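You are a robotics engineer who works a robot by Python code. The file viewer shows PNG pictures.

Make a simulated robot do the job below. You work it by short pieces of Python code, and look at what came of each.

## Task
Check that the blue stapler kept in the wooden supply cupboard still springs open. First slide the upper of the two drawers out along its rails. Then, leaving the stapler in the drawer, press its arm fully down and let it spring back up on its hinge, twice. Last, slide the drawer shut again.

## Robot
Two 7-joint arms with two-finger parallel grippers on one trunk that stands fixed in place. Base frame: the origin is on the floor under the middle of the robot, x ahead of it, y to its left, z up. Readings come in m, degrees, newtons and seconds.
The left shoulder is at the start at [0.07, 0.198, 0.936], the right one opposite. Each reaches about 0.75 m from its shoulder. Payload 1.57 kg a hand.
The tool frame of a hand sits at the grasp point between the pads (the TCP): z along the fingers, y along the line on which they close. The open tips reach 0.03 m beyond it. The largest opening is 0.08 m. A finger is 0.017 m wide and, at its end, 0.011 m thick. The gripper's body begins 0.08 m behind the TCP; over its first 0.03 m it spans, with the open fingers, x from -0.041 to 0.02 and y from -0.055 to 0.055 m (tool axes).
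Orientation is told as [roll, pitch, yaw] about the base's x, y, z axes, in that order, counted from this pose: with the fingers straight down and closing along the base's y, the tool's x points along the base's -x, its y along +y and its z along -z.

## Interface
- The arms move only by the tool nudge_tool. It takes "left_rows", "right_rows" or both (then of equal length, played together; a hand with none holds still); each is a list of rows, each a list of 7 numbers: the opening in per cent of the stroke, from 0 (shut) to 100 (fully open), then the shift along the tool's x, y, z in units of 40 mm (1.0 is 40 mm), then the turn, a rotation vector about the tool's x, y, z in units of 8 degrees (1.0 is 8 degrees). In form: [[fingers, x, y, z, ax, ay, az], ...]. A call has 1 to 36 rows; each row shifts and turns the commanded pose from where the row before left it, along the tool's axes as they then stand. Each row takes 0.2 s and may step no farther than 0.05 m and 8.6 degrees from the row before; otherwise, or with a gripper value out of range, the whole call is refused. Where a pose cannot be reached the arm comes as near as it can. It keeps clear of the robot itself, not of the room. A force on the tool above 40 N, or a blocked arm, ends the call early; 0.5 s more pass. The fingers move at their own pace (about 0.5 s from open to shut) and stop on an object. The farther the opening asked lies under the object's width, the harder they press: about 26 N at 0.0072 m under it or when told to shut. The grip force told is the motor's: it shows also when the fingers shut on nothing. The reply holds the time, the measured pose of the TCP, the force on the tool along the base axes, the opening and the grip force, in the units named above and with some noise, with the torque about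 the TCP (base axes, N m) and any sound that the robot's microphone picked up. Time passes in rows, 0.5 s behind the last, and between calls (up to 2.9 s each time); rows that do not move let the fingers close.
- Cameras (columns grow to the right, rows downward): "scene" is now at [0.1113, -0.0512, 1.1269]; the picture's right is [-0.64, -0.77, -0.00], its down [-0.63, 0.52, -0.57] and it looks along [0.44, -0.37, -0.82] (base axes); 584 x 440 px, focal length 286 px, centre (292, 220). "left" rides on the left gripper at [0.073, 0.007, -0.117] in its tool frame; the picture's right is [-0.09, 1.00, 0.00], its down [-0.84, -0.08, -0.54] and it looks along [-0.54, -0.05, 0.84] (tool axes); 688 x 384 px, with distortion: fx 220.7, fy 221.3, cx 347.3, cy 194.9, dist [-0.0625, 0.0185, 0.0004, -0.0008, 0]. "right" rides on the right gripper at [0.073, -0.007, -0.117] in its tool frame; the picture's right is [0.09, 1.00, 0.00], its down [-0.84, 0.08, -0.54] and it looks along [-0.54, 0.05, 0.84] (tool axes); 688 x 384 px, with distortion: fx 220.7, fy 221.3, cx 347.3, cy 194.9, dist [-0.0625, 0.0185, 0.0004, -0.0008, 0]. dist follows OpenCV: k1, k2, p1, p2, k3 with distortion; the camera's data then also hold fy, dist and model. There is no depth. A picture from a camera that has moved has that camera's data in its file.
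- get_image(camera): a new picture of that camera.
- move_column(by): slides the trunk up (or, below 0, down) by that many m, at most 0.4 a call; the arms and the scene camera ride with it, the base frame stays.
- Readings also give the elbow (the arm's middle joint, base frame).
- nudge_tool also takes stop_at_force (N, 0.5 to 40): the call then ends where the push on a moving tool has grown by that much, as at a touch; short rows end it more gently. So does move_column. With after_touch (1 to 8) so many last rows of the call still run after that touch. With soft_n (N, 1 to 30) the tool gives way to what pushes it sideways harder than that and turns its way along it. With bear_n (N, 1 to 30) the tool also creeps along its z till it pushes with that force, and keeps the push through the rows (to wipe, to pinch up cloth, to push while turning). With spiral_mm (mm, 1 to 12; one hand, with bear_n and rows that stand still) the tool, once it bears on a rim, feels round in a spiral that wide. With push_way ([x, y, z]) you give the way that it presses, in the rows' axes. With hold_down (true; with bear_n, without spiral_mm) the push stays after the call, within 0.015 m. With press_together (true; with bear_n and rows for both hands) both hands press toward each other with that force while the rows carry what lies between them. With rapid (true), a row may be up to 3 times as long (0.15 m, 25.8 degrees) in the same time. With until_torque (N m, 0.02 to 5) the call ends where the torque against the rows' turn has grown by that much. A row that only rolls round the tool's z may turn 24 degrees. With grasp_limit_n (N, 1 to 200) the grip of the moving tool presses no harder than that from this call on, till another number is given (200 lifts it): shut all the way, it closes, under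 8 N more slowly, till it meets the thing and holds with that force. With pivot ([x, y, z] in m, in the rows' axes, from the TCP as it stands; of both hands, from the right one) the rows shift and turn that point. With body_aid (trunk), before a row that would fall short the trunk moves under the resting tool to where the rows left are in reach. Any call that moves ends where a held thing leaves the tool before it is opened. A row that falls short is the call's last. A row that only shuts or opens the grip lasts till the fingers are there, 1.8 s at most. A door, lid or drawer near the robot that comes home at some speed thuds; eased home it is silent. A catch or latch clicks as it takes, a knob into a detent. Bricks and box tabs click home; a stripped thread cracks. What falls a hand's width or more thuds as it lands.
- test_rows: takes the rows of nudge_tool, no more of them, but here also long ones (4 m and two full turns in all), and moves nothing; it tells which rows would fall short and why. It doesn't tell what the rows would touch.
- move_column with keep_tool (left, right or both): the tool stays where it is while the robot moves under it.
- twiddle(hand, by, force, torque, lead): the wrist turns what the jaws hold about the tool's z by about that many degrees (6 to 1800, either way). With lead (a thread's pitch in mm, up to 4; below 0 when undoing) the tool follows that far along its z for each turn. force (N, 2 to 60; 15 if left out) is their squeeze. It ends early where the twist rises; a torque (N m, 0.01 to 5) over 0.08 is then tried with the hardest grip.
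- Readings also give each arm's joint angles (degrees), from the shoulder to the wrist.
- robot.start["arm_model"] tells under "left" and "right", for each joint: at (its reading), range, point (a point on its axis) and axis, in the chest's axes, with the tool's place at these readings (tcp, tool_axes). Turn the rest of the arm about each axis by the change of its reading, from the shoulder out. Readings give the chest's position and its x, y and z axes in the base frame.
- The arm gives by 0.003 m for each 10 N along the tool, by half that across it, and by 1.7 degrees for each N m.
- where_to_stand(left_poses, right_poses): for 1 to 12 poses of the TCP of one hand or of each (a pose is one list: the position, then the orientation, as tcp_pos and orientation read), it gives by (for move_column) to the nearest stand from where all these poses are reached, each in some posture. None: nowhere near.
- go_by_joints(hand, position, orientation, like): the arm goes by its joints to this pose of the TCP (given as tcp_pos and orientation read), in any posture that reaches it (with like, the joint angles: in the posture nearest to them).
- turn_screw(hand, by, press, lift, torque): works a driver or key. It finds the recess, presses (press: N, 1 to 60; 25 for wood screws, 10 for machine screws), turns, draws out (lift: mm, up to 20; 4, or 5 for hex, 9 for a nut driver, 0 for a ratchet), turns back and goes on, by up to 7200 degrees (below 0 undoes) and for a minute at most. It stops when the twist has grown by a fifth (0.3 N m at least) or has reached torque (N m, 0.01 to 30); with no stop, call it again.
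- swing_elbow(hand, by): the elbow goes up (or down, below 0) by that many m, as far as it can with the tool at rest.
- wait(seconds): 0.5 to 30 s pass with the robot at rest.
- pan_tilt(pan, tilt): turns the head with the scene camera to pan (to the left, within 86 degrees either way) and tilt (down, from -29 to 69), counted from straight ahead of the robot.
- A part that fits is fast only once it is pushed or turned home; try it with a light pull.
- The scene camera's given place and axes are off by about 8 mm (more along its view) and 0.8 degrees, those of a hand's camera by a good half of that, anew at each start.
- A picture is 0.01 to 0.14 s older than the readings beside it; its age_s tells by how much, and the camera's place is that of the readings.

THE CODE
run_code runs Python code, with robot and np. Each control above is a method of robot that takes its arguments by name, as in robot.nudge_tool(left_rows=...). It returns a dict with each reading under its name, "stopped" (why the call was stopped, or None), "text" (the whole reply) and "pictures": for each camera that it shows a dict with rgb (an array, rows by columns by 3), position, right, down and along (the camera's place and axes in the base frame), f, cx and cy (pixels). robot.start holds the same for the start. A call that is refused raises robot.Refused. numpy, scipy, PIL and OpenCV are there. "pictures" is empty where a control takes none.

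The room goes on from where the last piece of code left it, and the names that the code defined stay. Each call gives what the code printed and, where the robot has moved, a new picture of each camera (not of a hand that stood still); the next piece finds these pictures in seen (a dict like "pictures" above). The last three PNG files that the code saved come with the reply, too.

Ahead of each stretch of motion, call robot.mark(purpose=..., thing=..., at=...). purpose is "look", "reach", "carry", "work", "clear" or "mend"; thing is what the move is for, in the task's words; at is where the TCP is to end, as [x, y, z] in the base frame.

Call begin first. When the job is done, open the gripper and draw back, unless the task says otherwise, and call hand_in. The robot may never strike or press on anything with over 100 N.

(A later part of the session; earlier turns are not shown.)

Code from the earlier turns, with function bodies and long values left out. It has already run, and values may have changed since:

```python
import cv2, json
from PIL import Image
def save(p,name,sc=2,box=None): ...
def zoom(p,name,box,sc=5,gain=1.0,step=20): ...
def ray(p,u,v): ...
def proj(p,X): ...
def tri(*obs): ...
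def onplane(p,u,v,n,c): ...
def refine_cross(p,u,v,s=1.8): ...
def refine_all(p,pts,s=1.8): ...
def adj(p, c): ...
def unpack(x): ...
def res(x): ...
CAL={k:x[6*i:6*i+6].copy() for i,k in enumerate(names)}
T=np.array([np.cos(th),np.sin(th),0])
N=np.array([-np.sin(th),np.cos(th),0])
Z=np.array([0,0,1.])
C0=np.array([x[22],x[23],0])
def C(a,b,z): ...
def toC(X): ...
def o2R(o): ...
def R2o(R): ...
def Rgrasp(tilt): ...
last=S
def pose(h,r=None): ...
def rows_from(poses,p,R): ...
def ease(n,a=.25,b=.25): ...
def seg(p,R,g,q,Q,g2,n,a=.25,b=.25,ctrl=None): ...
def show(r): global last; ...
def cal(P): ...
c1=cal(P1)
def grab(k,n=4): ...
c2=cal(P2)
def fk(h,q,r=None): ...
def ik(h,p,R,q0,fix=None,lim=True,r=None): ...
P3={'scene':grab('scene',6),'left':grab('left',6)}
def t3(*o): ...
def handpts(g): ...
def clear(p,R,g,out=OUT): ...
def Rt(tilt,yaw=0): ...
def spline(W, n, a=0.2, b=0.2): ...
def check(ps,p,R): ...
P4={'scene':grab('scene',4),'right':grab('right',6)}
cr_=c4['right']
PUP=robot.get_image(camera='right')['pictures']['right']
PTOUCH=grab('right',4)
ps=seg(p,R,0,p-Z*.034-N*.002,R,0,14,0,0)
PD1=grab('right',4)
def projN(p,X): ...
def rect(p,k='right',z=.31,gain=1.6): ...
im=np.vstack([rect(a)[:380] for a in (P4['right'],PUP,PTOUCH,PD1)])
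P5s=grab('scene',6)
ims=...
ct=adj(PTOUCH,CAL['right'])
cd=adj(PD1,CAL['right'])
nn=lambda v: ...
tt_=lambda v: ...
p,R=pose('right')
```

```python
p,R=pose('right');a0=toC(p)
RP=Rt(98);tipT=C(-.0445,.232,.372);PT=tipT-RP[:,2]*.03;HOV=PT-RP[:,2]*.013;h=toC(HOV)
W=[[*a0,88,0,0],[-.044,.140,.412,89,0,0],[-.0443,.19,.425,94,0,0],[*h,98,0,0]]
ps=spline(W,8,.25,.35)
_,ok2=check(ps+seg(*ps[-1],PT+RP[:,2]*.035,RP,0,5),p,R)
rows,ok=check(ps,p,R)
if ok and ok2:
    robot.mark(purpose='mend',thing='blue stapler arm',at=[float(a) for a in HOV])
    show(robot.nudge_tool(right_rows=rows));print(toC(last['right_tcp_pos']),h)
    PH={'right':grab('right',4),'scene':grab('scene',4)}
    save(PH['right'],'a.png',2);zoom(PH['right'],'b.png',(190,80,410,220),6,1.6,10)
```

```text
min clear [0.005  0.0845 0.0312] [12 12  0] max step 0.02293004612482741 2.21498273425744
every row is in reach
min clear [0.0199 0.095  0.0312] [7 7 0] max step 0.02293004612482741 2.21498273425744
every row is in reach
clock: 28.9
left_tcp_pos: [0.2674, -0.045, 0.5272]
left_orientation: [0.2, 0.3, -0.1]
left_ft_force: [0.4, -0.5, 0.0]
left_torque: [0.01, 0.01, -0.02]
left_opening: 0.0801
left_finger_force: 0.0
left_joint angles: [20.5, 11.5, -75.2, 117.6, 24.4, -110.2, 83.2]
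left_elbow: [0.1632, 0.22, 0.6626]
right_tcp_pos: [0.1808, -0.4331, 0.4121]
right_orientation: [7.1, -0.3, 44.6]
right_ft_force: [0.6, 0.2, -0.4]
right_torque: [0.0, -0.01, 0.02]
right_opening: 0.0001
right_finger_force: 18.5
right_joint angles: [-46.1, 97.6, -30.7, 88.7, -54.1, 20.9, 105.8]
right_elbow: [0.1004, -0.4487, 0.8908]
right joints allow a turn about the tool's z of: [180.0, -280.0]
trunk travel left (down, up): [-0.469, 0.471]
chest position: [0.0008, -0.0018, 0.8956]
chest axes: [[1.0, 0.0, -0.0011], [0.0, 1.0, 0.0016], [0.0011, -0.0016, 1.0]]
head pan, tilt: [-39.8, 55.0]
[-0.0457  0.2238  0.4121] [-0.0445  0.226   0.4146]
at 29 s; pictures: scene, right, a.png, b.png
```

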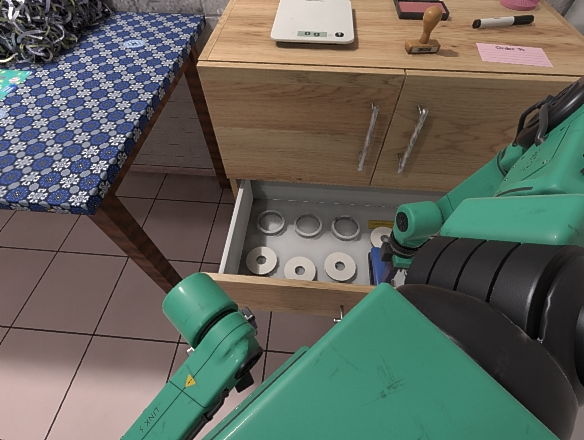

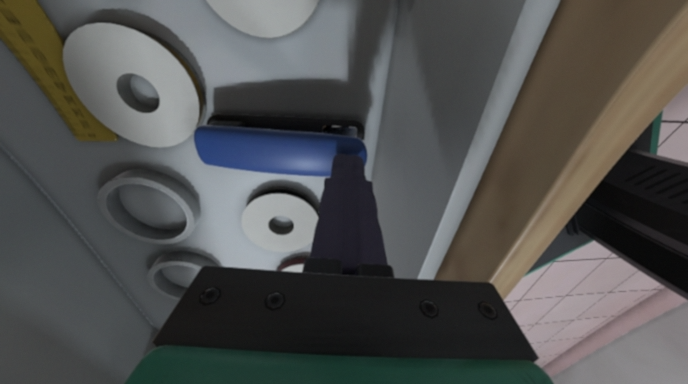

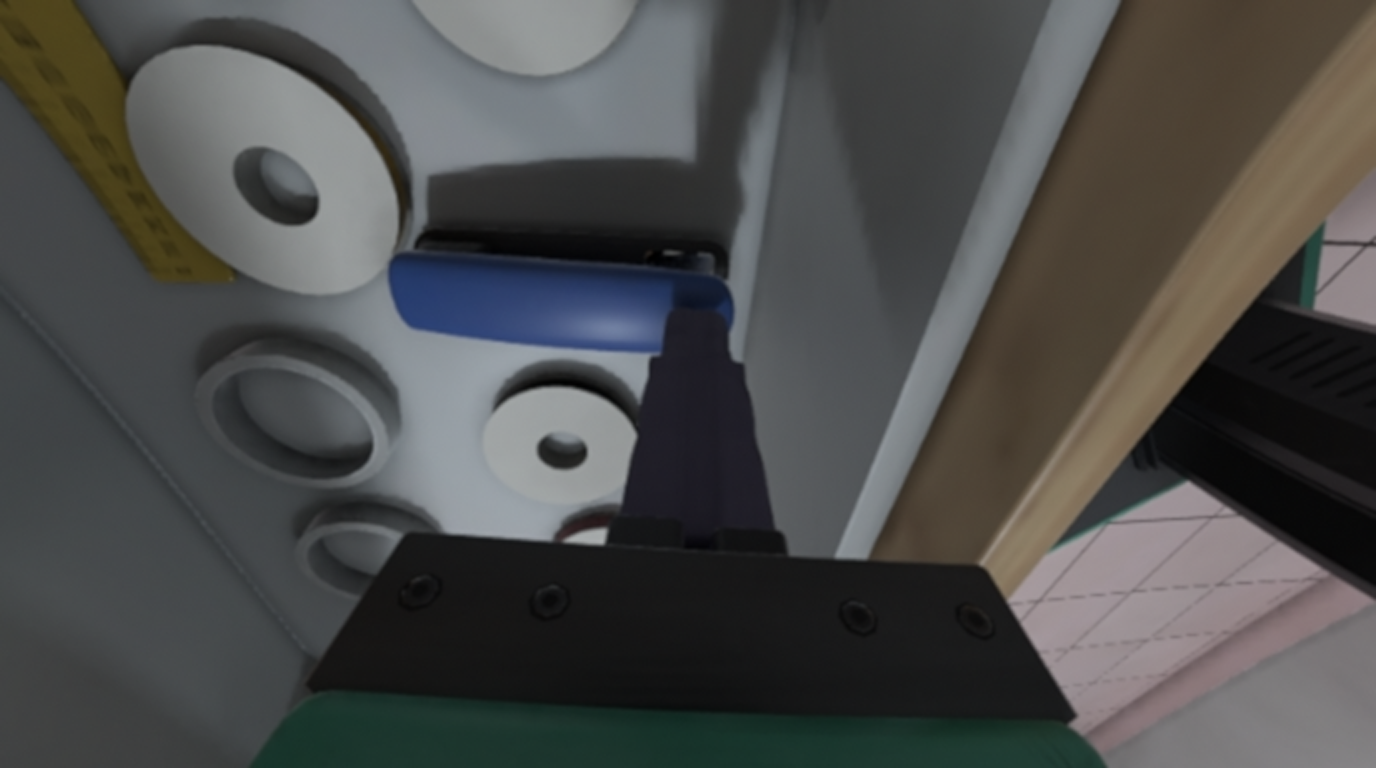

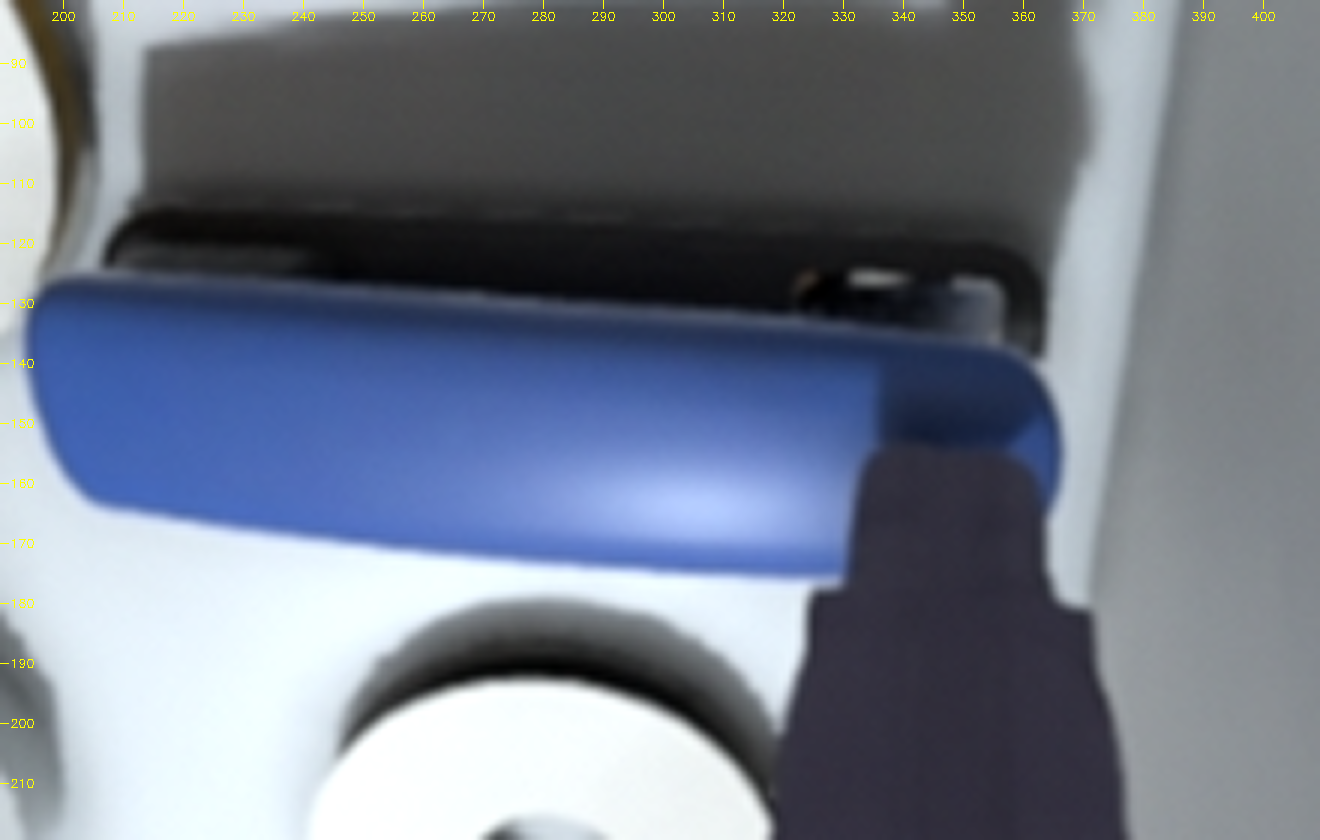

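```python
p,R=pose('right');phov=p.copy();Rhov=R.copy()
D=-Z*np.cos(np.radians(11))+N*np.sin(np.radians(11))+T*.02
robot.mark(purpose='work',thing='blue stapler arm',at=[float(a) for a in p+D*.025])
ps=seg(p,R,0,p+D*.05,R,0,20,0,0)
show(robot.nudge_tool(right_rows=rows_from(ps,p,R),stop_at_force=28));print(toC(last['right_tcp_pos']))
PD={'right':grab('right',4),'scene':grab('scene',4)}
save(PD['right'],'a.png',2);zoom(PD['right'],'b.png',(190,80,410,220),6,1.6,10)
Image.fromarray(np.vstack([rect(a) for a in (PH['right'],PD['right'])])).save('c.png')
```

```text
clock: 33.0
left_tcp_pos: [0.2672, -0.0445, 0.5274]
left_orientation: [0.1, 0.2, 0.0]
left_ft_force: [0.6, -0.2, -0.5]
left_torque: [-0.02, 0.0, 0.01]
left_opening: 0.0801
left_finger_force: 0.0
left_joint angles: [20.6, 11.4, -75.1, 117.8, 24.5, -110.6, 83.2]
left_elbow: [0.1646, 0.2202, 0.6617]
right_tcp_pos: [0.1755, -0.4275, 0.3797]
right_orientation: [7.2, -0.1, 44.6]
right_ft_force: [-2.9, 0.1, 8.3]
right_torque: [-0.01, 0.07, -0.03]
right_opening: 0.0001
right_finger_force: 18.2
right_joint angles: [-40.4, 81.8, -23.8, 80.9, -78.0, 31.7, 115.6]
right_elbow: [0.0602, -0.4442, 0.8418]
right joints allow a turn about the tool's z of: [50.0, -280.0]
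trunk travel left (down, up): [-0.468, 0.472]
chest position: [0.0003, -0.0009, 0.8951]
chest axes: [[1.0, 0.0001, -0.0001], [-0.0001, 1.0, 0.0004], [0.0001, -0.0004, 1.0]]
head pan, tilt: [-39.8, 55.0]
heard: thud
stopped in row 18 (right hand): the force on the tool changed by as much as was asked; the commanded pose now lies on the row's line, as far along as the tool got
[-0.0455  0.2315  0.3797]
at 33 s; pictures: scene, right, a.png, b.png, c.png
```

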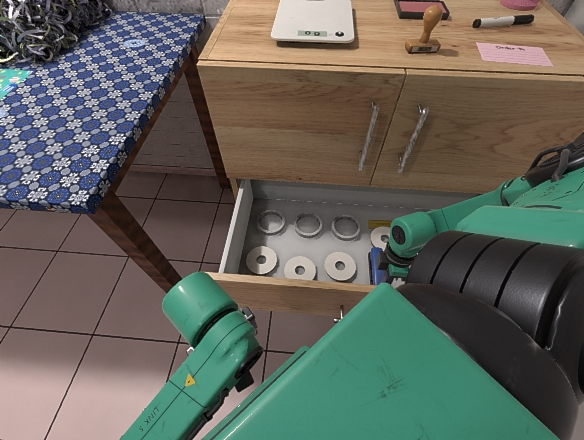

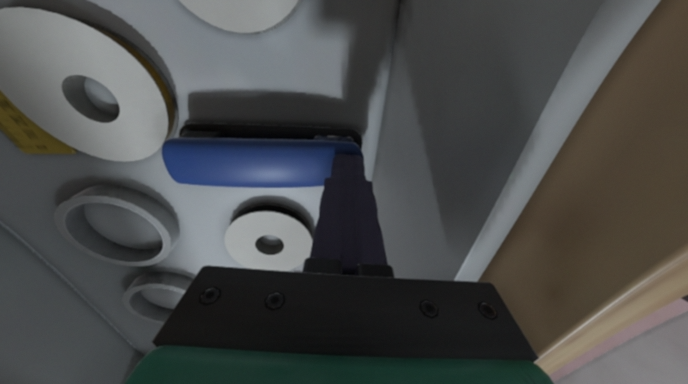

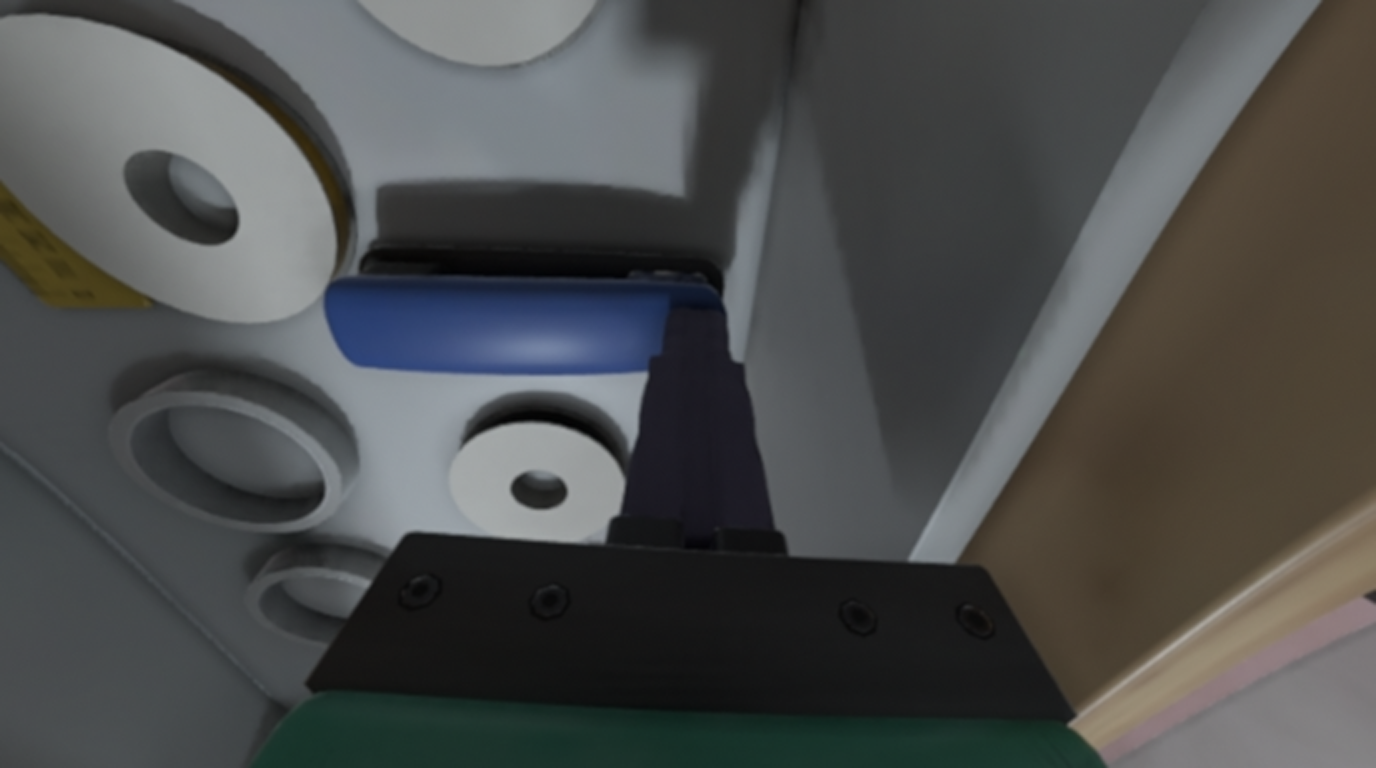

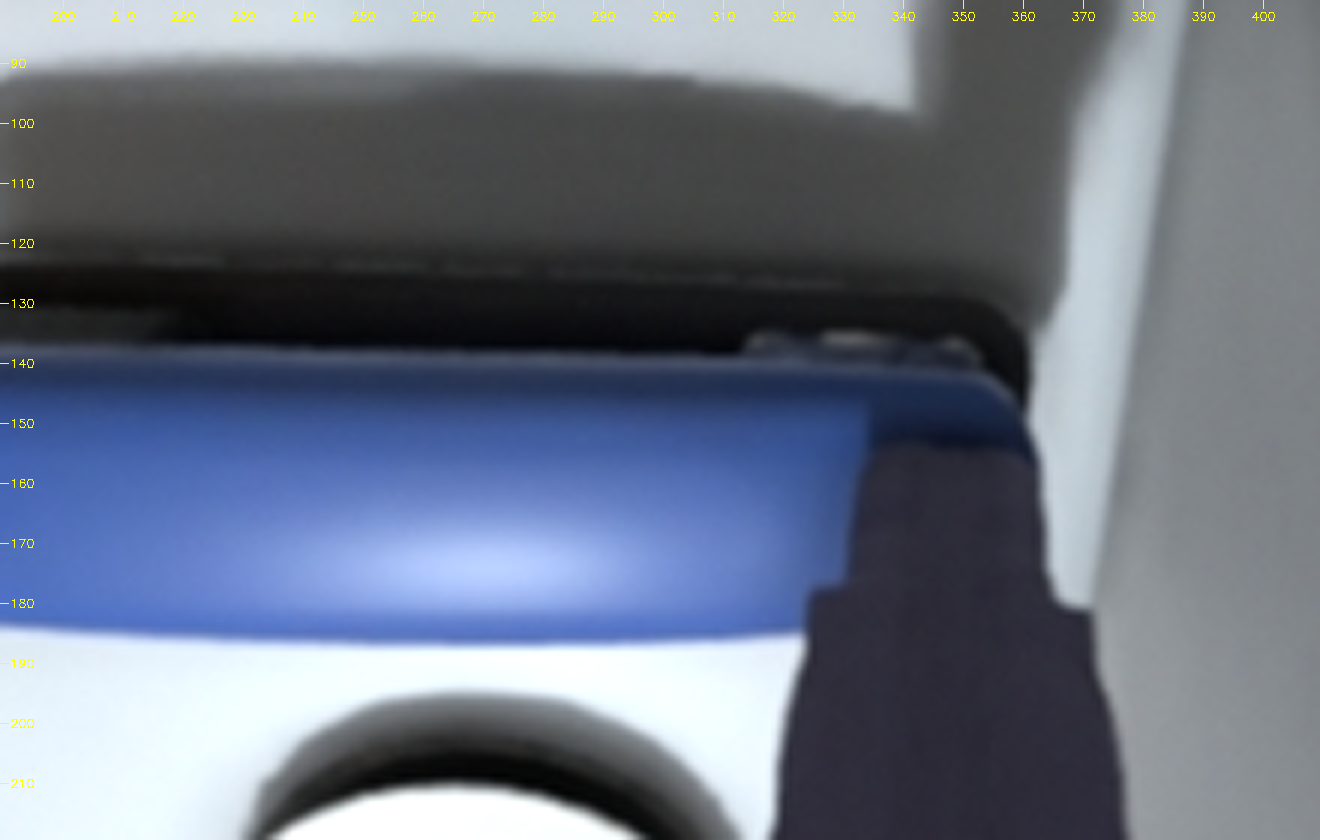

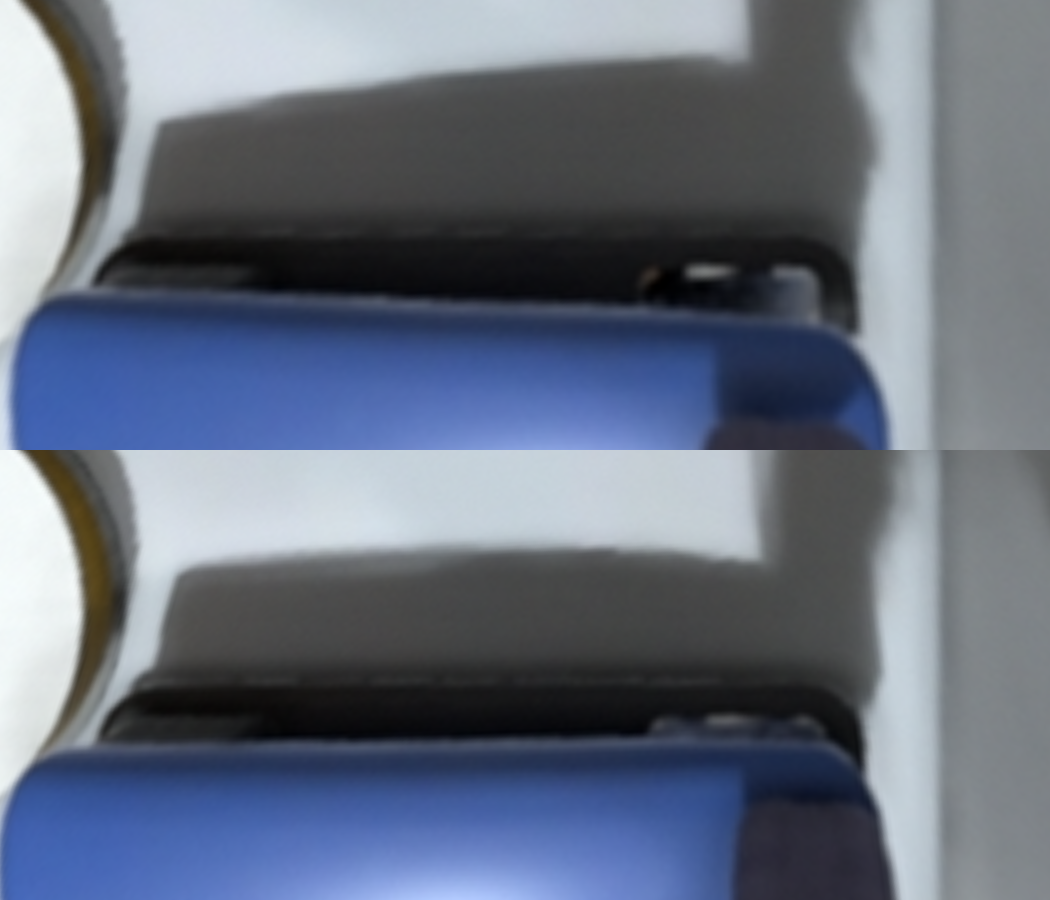

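```python
p,R=pose('right');pbot=p.copy()
H2=phov+Z*.002-N*.001
robot.mark(purpose='work',thing='blue stapler arm',at=[float(a) for a in phov])
show(robot.nudge_tool(right_rows=rows_from(seg(p,R,0,H2,Rhov,0,4,.3,.3),p,R)));print(toC(last['right_tcp_pos']))
PU={'right':grab('right',4),'scene':grab('scene',4)}
zoom(PU['right'],'b.png',(190,80,410,220),6,1.6,10)
Image.fromarray(np.vstack([rect(a) for a in (PH['right'],PU['right'])])).save('c.png')
```

```text
clock: 34.2
left_tcp_pos: [0.2674, -0.045, 0.5273]
left_orientation: [0.2, 0.2, -0.1]
left_ft_force: [-0.4, 0.4, 0.5]
left_torque: [-0.01, 0.03, -0.01]
left_opening: 0.0801
left_finger_force: 0.0
left_joint angles: [20.6, 11.5, -75.1, 117.9, 24.5, -110.6, 83.2]
left_elbow: [0.1646, 0.2202, 0.6617]
right_tcp_pos: [0.1825, -0.4328, 0.4131]
right_orientation: [7.4, -0.4, 44.8]
right_ft_force: [0.3, 0.1, 0.4]
right_torque: [0.0, -0.01, -0.02]
right_opening: 0.0001
right_finger_force: 18.5
right_joint angles: [-45.4, 98.5, -32.0, 89.1, -51.4, 20.9, 103.5]
right_elbow: [0.1035, -0.45, 0.893]
right joints allow a turn about the tool's z of: [180.0, -280.0]
trunk travel left (down, up): [-0.468, 0.472]
chest position: [0.0013, -0.0009, 0.8951]
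chest axes: [[1.0, 0.0001, -0.0012], [-0.0001, 1.0, 0.0016], [0.0012, -0.0016, 1.0]]
head pan, tilt: [-39.8, 55.0]
[-0.0443  0.2228  0.4131]
at 34 s; pictures: scene, right, b.png, c.png
```

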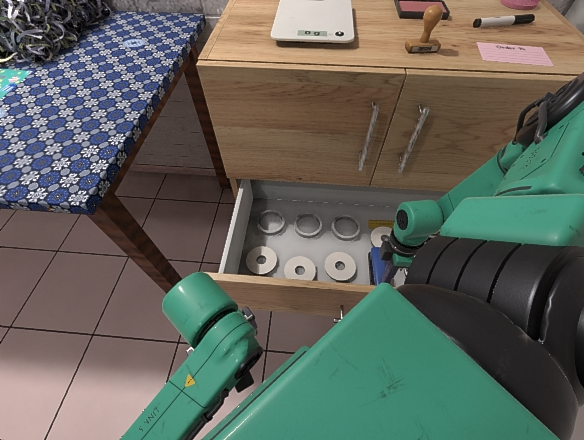

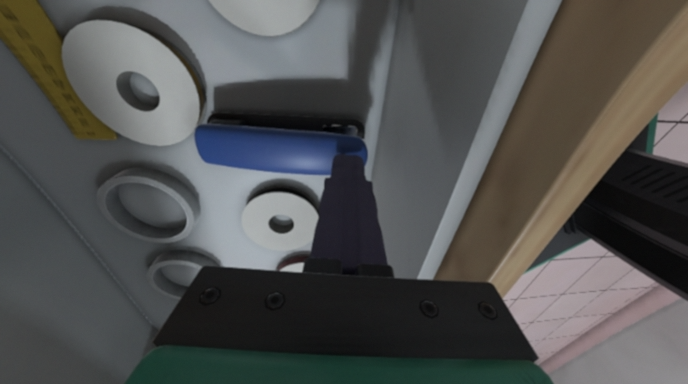

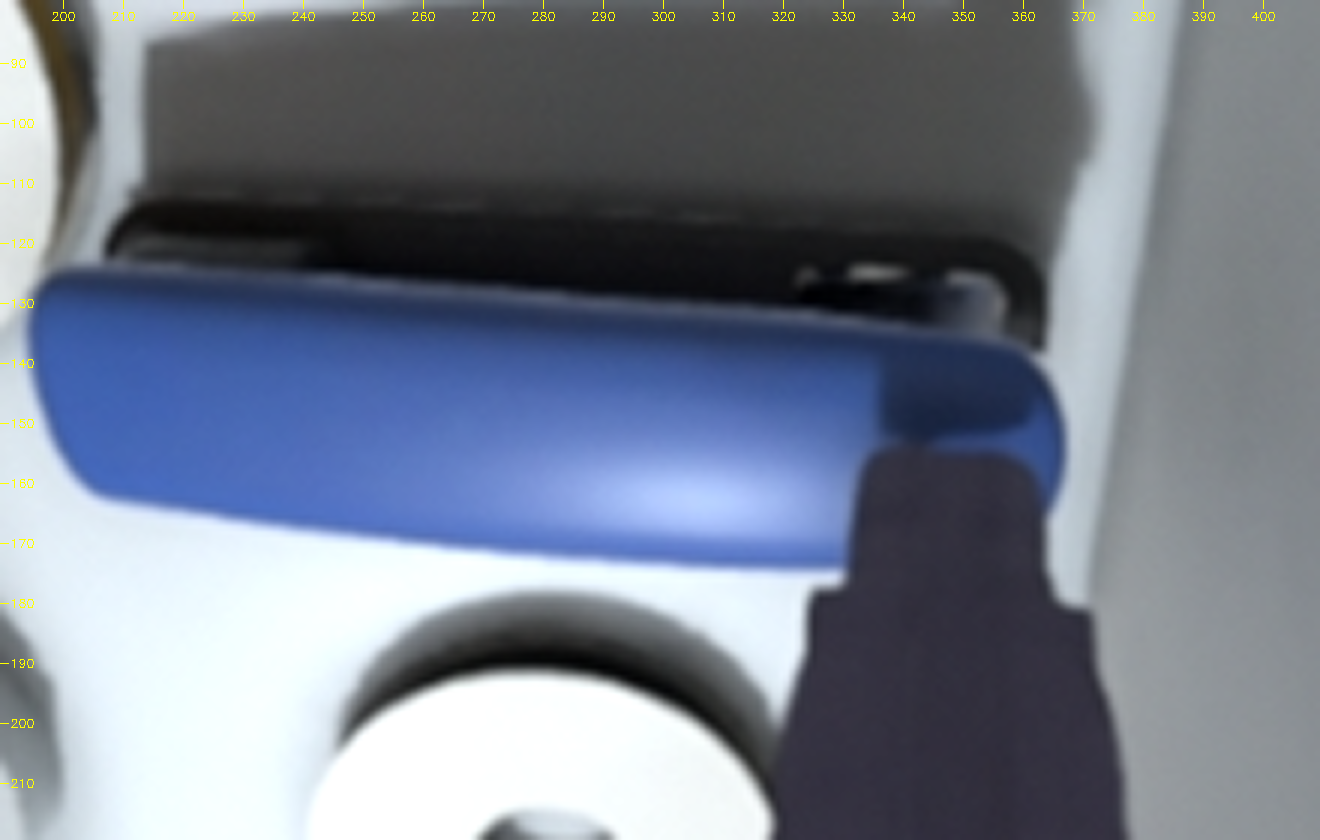

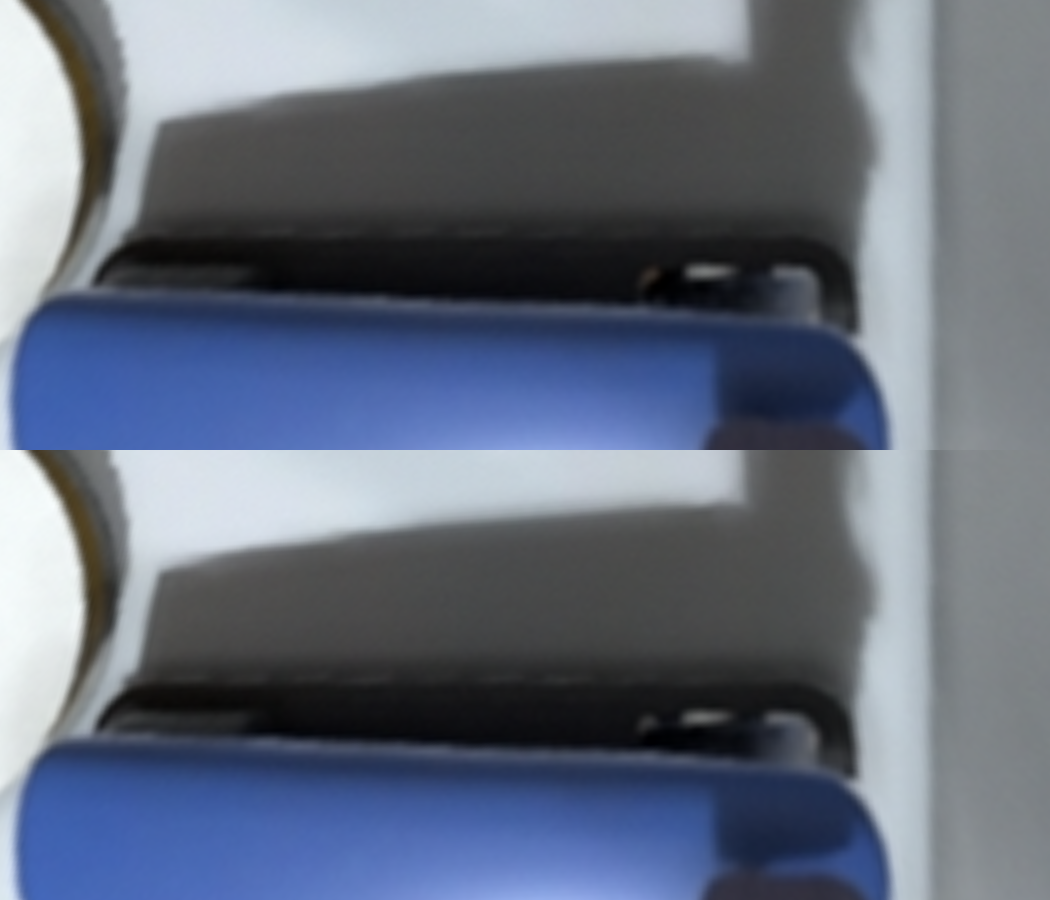

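```python
p,R=pose('right')
robot.mark(purpose='work',thing='blue stapler arm',at=[float(a) for a in pbot])
D=-Z*np.cos(np.radians(11))+N*np.sin(np.radians(11))
ps=seg(p,R,0,p+D*.03,R,0,7,0,0)+seg(p+D*.03,R,0,p+D*.052,R,0,10,0,0)
show(robot.nudge_tool(right_rows=rows_from(ps,p,R),stop_at_force=31));print(toC(last['right_tcp_pos']))
PD2={'right':grab('right',4)}
Image.fromarray(np.vstack([rect(a) for a in (PD['right'],PD2['right'])])).save('c.png')
```

```text
clock: 37.6
left_tcp_pos: [0.267, -0.0446, 0.5274]
left_orientation: [0.1, 0.2, -0.1]
left_ft_force: [0.0, -0.6, -0.2]
left_torque: [0.0, 0.02, 0.01]
left_opening: 0.0801
left_finger_force: 0.1
left_joint angles: [20.6, 11.4, -75.2, 117.6, 24.5, -110.4, 83.2]
left_elbow: [0.1648, 0.2215, 0.6607]
right_tcp_pos: [0.1773, -0.4298, 0.3805]
right_orientation: [7.3, -0.1, 44.9]
right_ft_force: [-4.4, -0.4, 10.4]
right_torque: [-0.1, 0.07, -0.05]
right_opening: 0.0001
right_finger_force: 18.6
right_joint angles: [-38.0, 81.5, -25.7, 80.2, -78.0, 32.5, 114.9]
right_elbow: [0.0604, -0.4446, 0.8402]
right joints allow a turn about the tool's z of: [60.0, -280.0]
trunk travel left (down, up): [-0.469, 0.471]
chest position: [-0.0005, 0.0008, 0.8938]
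chest axes: [[1.0, 0.0001, 0.0], [-0.0001, 1.0, 0.0001], [0.0, -0.0001, 1.0]]
head pan, tilt: [-39.8, 55.0]
heard: thud
stopped in row 15 (right hand): the force on the tool changed by as much as was asked; the commanded pose now lies on the row's line, as far along as the tool got
[-0.0459  0.2286  0.3805]
at 38 s; pictures: scene, right, c.png
```

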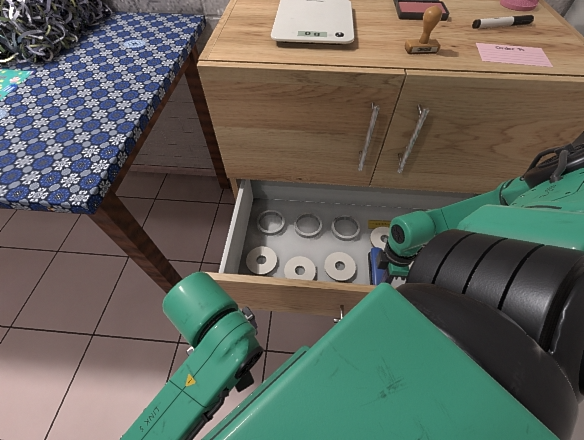

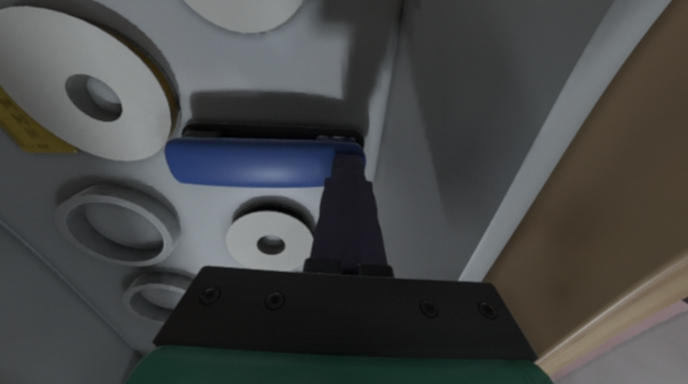

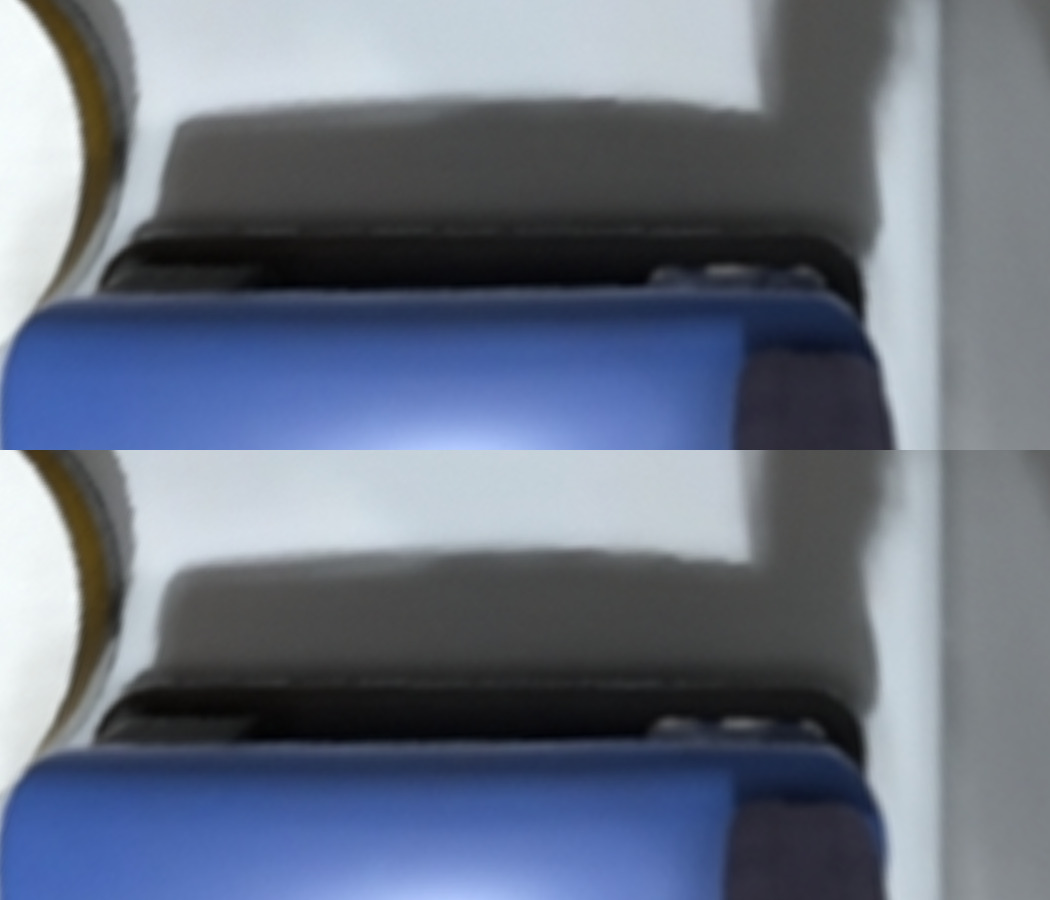

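```python
p,R=pose('right');a0=toC(p)
UP=C(-.045,.218,.45)
ps1=seg(p,R,0,UP,Rt(94),0,5,.4,.2)
W2=[[*toC(UP),94,0,0],[-.044,.235,.515,76,0,0],[-.04,.30,.545,53,0,0],[-.028,.357,.51,40,0,0],[-.015,.352,.462,35,0,0]]
ps2=spline(W2,14)
ps3=seg(*ps2[-1],C(-.015,.025,.462),Rt(35),0,16)
print(np.array([clear(*a) for a in ps1+ps2]).T.round(3),clear(*ps3[-1],out=0))
_,ok2=check(ps1+ps2+ps3,p,R)
rows,ok=check(ps1,p,R)
if ok:
    robot.mark(purpose='clear',thing='blue stapler arm',at=[float(a) for a in UP])
    show(robot.nudge_tool(right_rows=rows));print(toC(last['right_tcp_pos']))
    PU2={'right':grab('right',4)}
    Image.fromarray(np.vstack([rect(a) for a in (PH['right'],PU2['right'])])).save('c.png')
```

```text
[[0.008 0.01  0.023 0.041 0.048 0.048 0.047 0.042 0.04  0.039 0.034 0.027 0.028 0.024 0.028 0.024 0.02  0.017 0.016]
 [0.088 0.093 0.1   0.107 0.111 0.113 0.119 0.128 0.136 0.14  0.14  0.139 0.135 0.123 0.106 0.089 0.068 0.053 0.047]
 [0.106 0.105 0.105 0.104 0.103 0.106 0.114 0.126 0.143 0.163 0.191 0.21  0.229 0.252 0.275 0.282 0.28  0.279 0.278]] [0.     0.0548 0.    ]
min clear [0.     0.0474 0.    ] [21 18 32] max step 0.028876181888948138 6.83615637700378
every row is in reach
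min clear [0.0084 0.0884 0.1034] [0 0 4] max step 0.020087277869349225 0.9436973965747388
every row is in reach
clock: 39.1
left_tcp_pos: [0.2674, -0.0451, 0.5273]
left_orientation: [0.2, 0.3, -0.1]
left_ft_force: [-0.2, 0.1, -0.4]
left_torque: [0.05, 0.02, -0.04]
left_opening: 0.0801
left_finger_force: 0.0
left_joint angles: [20.6, 11.5, -75.1, 117.7, 24.5, -110.4, 83.2]
left_elbow: [0.1633, 0.222, 0.6639]
right_tcp_pos: [0.1853, -0.4349, 0.4476]
right_orientation: [4.0, -0.4, 44.8]
right_ft_force: [-0.8, -0.2, -0.4]
right_torque: [0.03, -0.02, 0.0]
right_opening: 0.0001
right_finger_force: 19.0
right_joint angles: [-30.8, 108.4, -50.6, 99.7, -42.3, 13.0, 98.8]
right_elbow: [0.1152, -0.4401, 0.9336]
right joints allow a turn about the tool's z of: [180.0, -290.0]
trunk travel left (down, up): [-0.469, 0.471]
chest position: [0.0013, -0.001, 0.8949]
chest axes: [[1.0, 0.0, -0.0012], [0.0, 1.0, 0.0017], [0.0012, -0.0017, 1.0]]
head pan, tilt: [-39.8, 55.0]
[-0.0438  0.2193  0.4476]
at 39 s; pictures: scene, right, c.png
```

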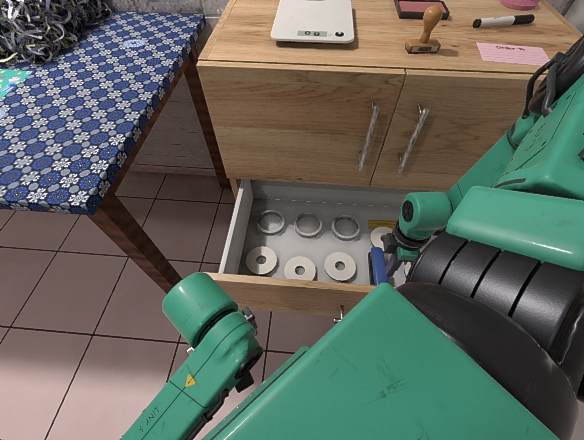

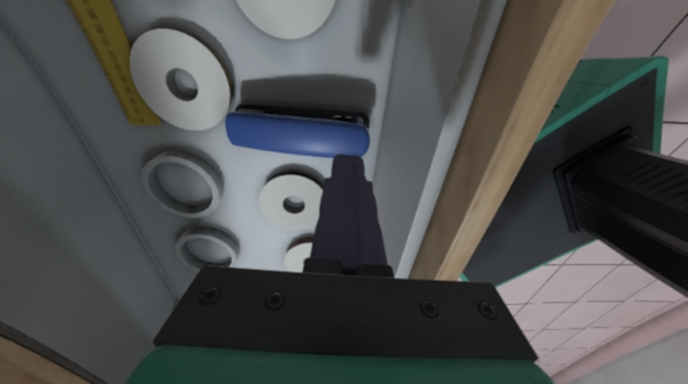

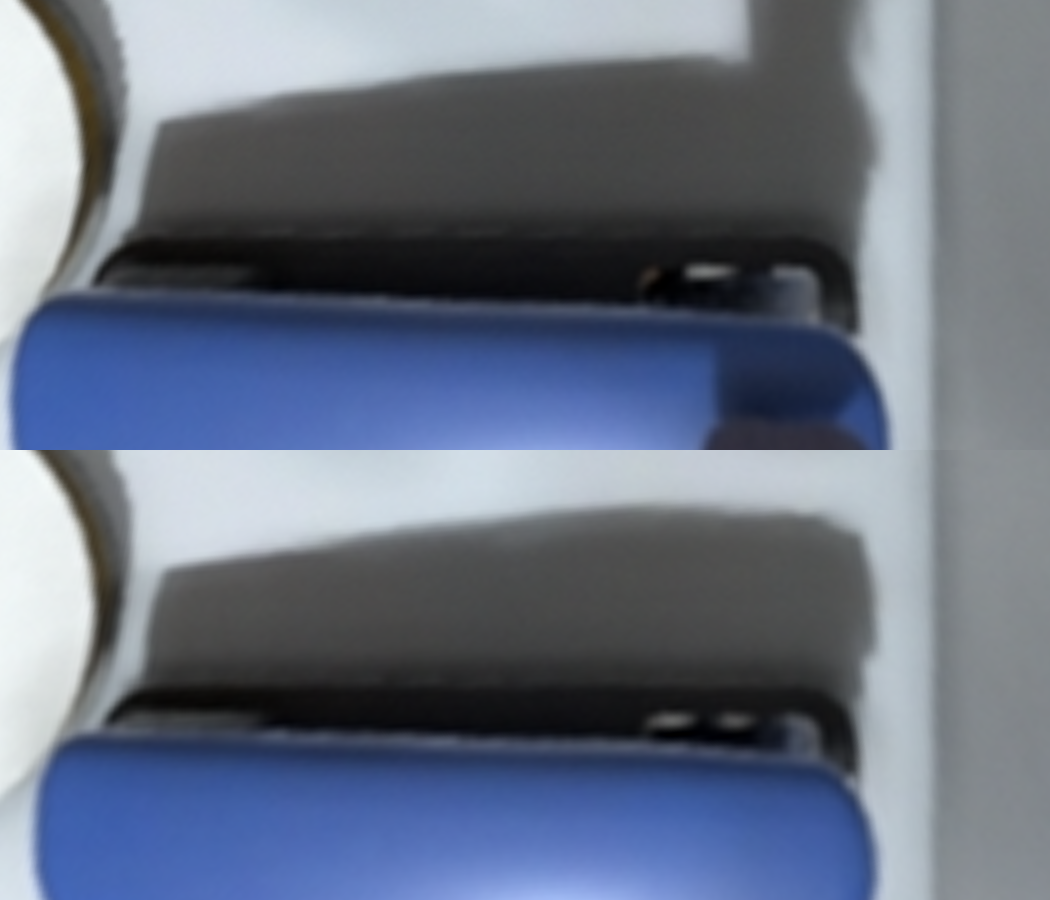

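```python
print('door handle ends',t3((c1['right'],49,278),(c1['scene'],366.5,143.5)),t3((c2['right'],58,165),(c1['scene'],366.5,143.5)),toC(onplane(c1['scene'],410,146,N,nn(.037))))
p,R=pose('right');a0=toC(p)
W2=[[*a0,94,0,0],[-.044,.235,.515,76,0,0],[-.04,.30,.545,53,0,0],[-.028,.358,.51,40,0,0],[-.012,.351,.455,35,0,0]]
ps2=spline(W2,15)
ps3=seg(*ps2[-1],C(-.012,.025,.455),Rt(35),0,18)
X=np.array([toC(a) for a in handpts(0)@Rt(35).T+ps3[-1][0]]);print('to door handles',np.hypot(np.maximum(0,X[:,1]-.044),np.maximum(0,.56-X[:,2])).min())
_,ok2=check(ps2+ps3,p,R)
rows,ok=check(ps2,p,R)
if ok and ok2:
    robot.mark(purpose='reach',thing='upper drawer',at=[float(a) for a in ps2[-1][0]])
    show(robot.nudge_tool(right_rows=rows));print(toC(last['right_tcp_pos']))
```

```text
door handle ends (array([0.0451, 0.0384, 0.5876]), [0.0013, 0.0013]) (array([0.0453, 0.04  , 0.5886]), [0.0012, 0.0012]) [-0.0483  0.037   0.5851]
to door handles 0.015688600049175237
min clear [0.     0.0407 0.    ] [17 14 30] max step 0.028564007372668773 6.631310277527908
every row is in reach
min clear [0.0151 0.0407 0.1068] [14 14  0] max step 0.028564007372668773 6.631310277527908
every row is in reach
clock: 42.5
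left_tcp_pos: [0.2672, -0.045, 0.5273]
left_orientation: [0.2, 0.2, -0.1]
left_ft_force: [-0.2, -0.1, 0.0]
left_torque: [-0.01, 0.03, 0.0]
left_opening: 0.0801
left_finger_force: 0.0
left_joint angles: [20.6, 11.4, -75.2, 117.6, 24.5, -110.4, 83.2]
left_elbow: [0.1678, 0.2206, 0.6609]
right_tcp_pos: [0.1132, -0.3201, 0.4559]
right_orientation: [-55.4, -0.3, 45.0]
right_ft_force: [-0.3, 0.5, -0.4]
right_torque: [-0.02, 0.03, -0.03]
right_opening: 0.0001
right_finger_force: 18.4
right_joint angles: [-33.1, 62.0, -75.2, 107.6, -54.2, -96.1, 67.6]
right_elbow: [0.0004, -0.4047, 0.7717]
right joints allow a turn about the tool's z of: [110.0, -250.0]
trunk travel left (down, up): [-0.469, 0.471]
chest position: [0.0015, -0.0002, 0.8955]
chest axes: [[1.0, 0.0, -0.0005], [0.0, 1.0, 0.001], [0.0005, -0.001, 1.0]]
head pan, tilt: [-39.8, 55.0]
[-0.0136  0.3515  0.4559]
at 43 s; pictures: scene, right
```

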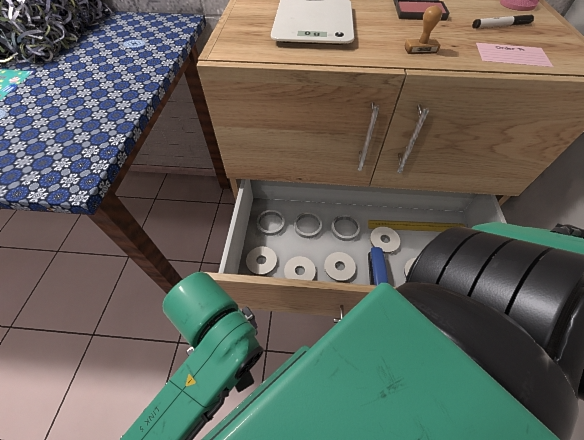

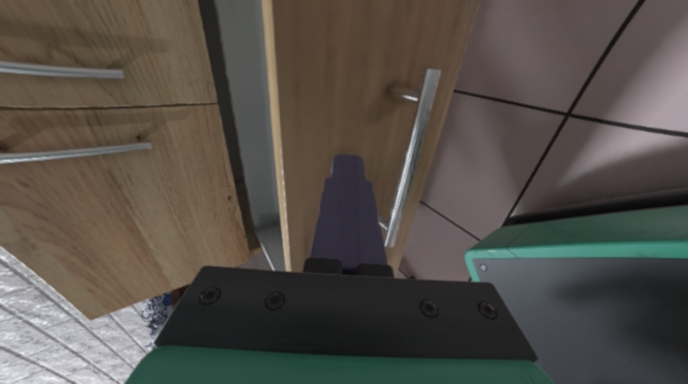

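```python
p,R=pose('right');a0=toC(p)
robot.mark(purpose='work',thing='upper drawer',at=[float(a) for a in C(a0[0],.031,a0[2])])
ps=seg(p,R,0,C(a0[0]+.001,.055,a0[2]-.001),R,0,24,.4,.25)
rows,ok=check(ps,p,R)
if ok:
    show(robot.nudge_tool(right_rows=rows));print(toC(last['right_tcp_pos']))
    if not last['stopped'] and np.linalg.norm(last['right_ft_force'])<12:
        p,R=pose('right');a0=toC(p)
        ps=seg(p,R,0,C(a0[0],.019,a0[2]),R,0,12,0,0)
        show(robot.nudge_tool(right_rows=rows_from(ps,p,R),stop_at_force=12));print(toC(last['right_tcp_pos']))
```

```text
min clear [0.     0.0418 0.0105] [ 4  0 23] max step 0.018300874391182508 1.971054725662589e-15
every row is in reach
clock: 47.6
left_tcp_pos: [0.2673, -0.0448, 0.5271]
left_orientation: [0.2, 0.2, -0.1]
left_ft_force: [-0.1, 0.4, 0.9]
left_torque: [0.0, 0.0, 0.02]
left_opening: 0.0801
left_finger_force: 0.0
left_joint angles: [20.6, 11.4, -75.2, 117.6, 24.5, -110.4, 83.2]
left_elbow: [0.1645, 0.2232, 0.6633]
right_tcp_pos: [0.3233, -0.5278, 0.453]
right_orientation: [-55.1, -0.2, 45.0]
right_ft_force: [-2.2, 4.5, 1.7]
right_torque: [-0.03, 0.0, 0.03]
right_opening: 0.0001
right_finger_force: 18.5
right_joint angles: [-14.8, 79.9, -57.2, 88.4, -35.1, -49.4, 66.8]
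right_elbow: [0.0682, -0.4405, 0.8296]
right joints allow a turn about the tool's z of: [110.0, -240.0]
trunk travel left (down, up): [-0.469, 0.471]
chest position: [0.0018, -0.0, 0.8955]
chest axes: [[1.0, 0.0001, -0.0008], [-0.0001, 1.0, 0.0008], [0.0008, -0.0008, 1.0]]
head pan, tilt: [-39.8, 55.0]
[-0.0119  0.056   0.453 ]
clock: 50.6
left_tcp_pos: [0.2676, -0.045, 0.5273]
left_orientation: [0.2, 0.2, 0.0]
left_ft_force: [-0.2, -0.1, -0.7]
left_torque: [0.02, 0.01, 0.0]
left_opening: 0.0801
left_finger_force: 0.0
left_joint angles: [20.6, 11.4, -75.1, 117.6, 24.5, -110.4, 83.2]
left_elbow: [0.1645, 0.2232, 0.6633]
right_tcp_pos: [0.3441, -0.5496, 0.4513]
right_orientation: [-55.0, -0.1, 45.0]
right_ft_force: [-3.7, 2.4, 1.9]
right_torque: [-0.01, -0.01, -0.05]
right_opening: 0.0001
right_finger_force: 18.7
right_joint angles: [-11.9, 78.0, -55.6, 82.5, -34.5, -43.5, 64.6]
right_elbow: [0.0714, -0.4392, 0.8191]
right joints allow a turn about the tool's z of: [290.0, -240.0]
trunk travel left (down, up): [-0.469, 0.471]
chest position: [0.0018, -0.0004, 0.8955]
chest axes: [[1.0, 0.0002, -0.0007], [-0.0002, 1.0, 0.0012], [0.0007, -0.0012, 1.0]]
head pan, tilt: [-39.8, 55.0]
heard: click
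stopped in row 12 (right hand): the force on the tool changed by as much as was asked; the commanded pose now lies on the row's line, as far along as the tool got
[-0.0126  0.0259  0.4513]
at 51 s; pictures: scene, right
```

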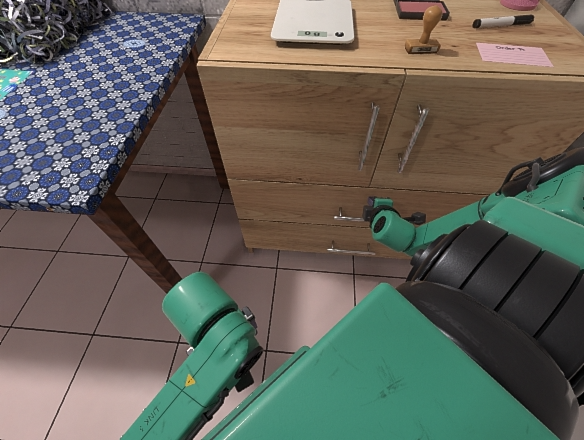

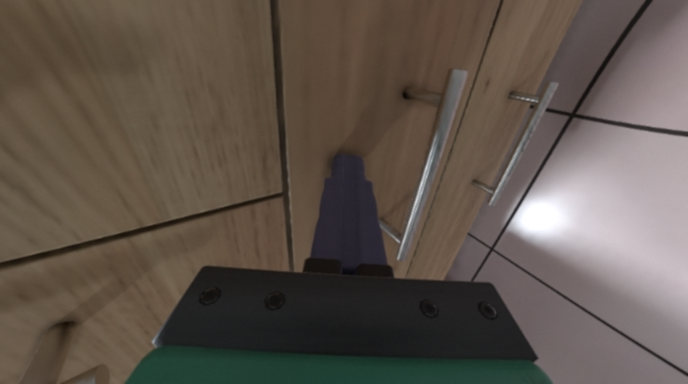

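```python
p,R=pose('right');a0=toC(p)
E=C(a0[0],.16,.49)
robot.mark(purpose='clear',thing='upper drawer',at=[float(a) for a in E])
ps=seg(p,R,0,E,R,0,7,.3,.3);ps=[(a,b,g) for (a,b,_),g in zip(ps,[0,0,30,70,100,100,100])]
rows,ok=check(ps,p,R)
if ok:
    show(robot.nudge_tool(right_rows=rows))
    PE={'right':grab('right',3),'scene':grab('scene',4)};ce=cal(PE)
    for k in ce:
        print(k,[proj(ce[k],C(*a)).round(1) for a in [(-.0844,.037,.382),(.0844,.037,.382),(-.064,0,.382),(.064,0,.382),(0,0,.485)]])
    zoom(PE['scene'],'s.png',(200,150,540,270),4,1.3);zoom(PE['right'],'r.png',(220,10,520,240),4,1.5)
```

```text
min clear [0.0179 0.1262 0.0005] [5 6 0] max step 0.02848050410278403 1.947614670884608e-15
every row is in reach
clock: 52.4
left_tcp_pos: [0.2675, -0.045, 0.5271]
left_orientation: [0.2, 0.3, -0.1]
left_ft_force: [0.4, 0.5, -0.3]
left_torque: [-0.02, 0.02, -0.02]
left_opening: 0.0801
left_finger_force: 0.0
left_joint angles: [20.6, 11.5, -75.1, 117.7, 24.5, -110.4, 83.2]
left_elbow: [0.1645, 0.2232, 0.6633]
right_tcp_pos: [0.2491, -0.456, 0.4919]
right_orientation: [-55.1, -0.2, 45.1]
right_ft_force: [0.3, -0.2, -0.6]
right_torque: [-0.01, 0.05, 0.01]
right_opening: 0.0801
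right_finger_force: 0.1
right_joint angles: [-24.6, 91.3, -63.5, 113.7, -36.1, -71.2, 72.4]
right_elbow: [0.0744, -0.4494, 0.8721]
right joints allow a turn about the tool's z of: [100.0, -240.0]
trunk travel left (down, up): [-0.469, 0.471]
chest position: [0.002, -0.0006, 0.8955]
chest axes: [[1.0, 0.0, -0.001], [0.0, 1.0, 0.0014], [0.001, -0.0014, 1.0]]
head pan, tilt: [-39.8, 55.0]
right [array([370.8,  59.8]), array([355.1, 188.5]), array([350. ,  75.8]), array([342.5, 166.4]), array([274.4, 133.4])]
scene [array([390.4, 220.8]), array([333.6, 216.9]), array([382.3, 210.4]), array([340.3, 207.6]), array([368.6, 186.6])]
at 52 s; pictures: scene, right, s.png, r.png
```

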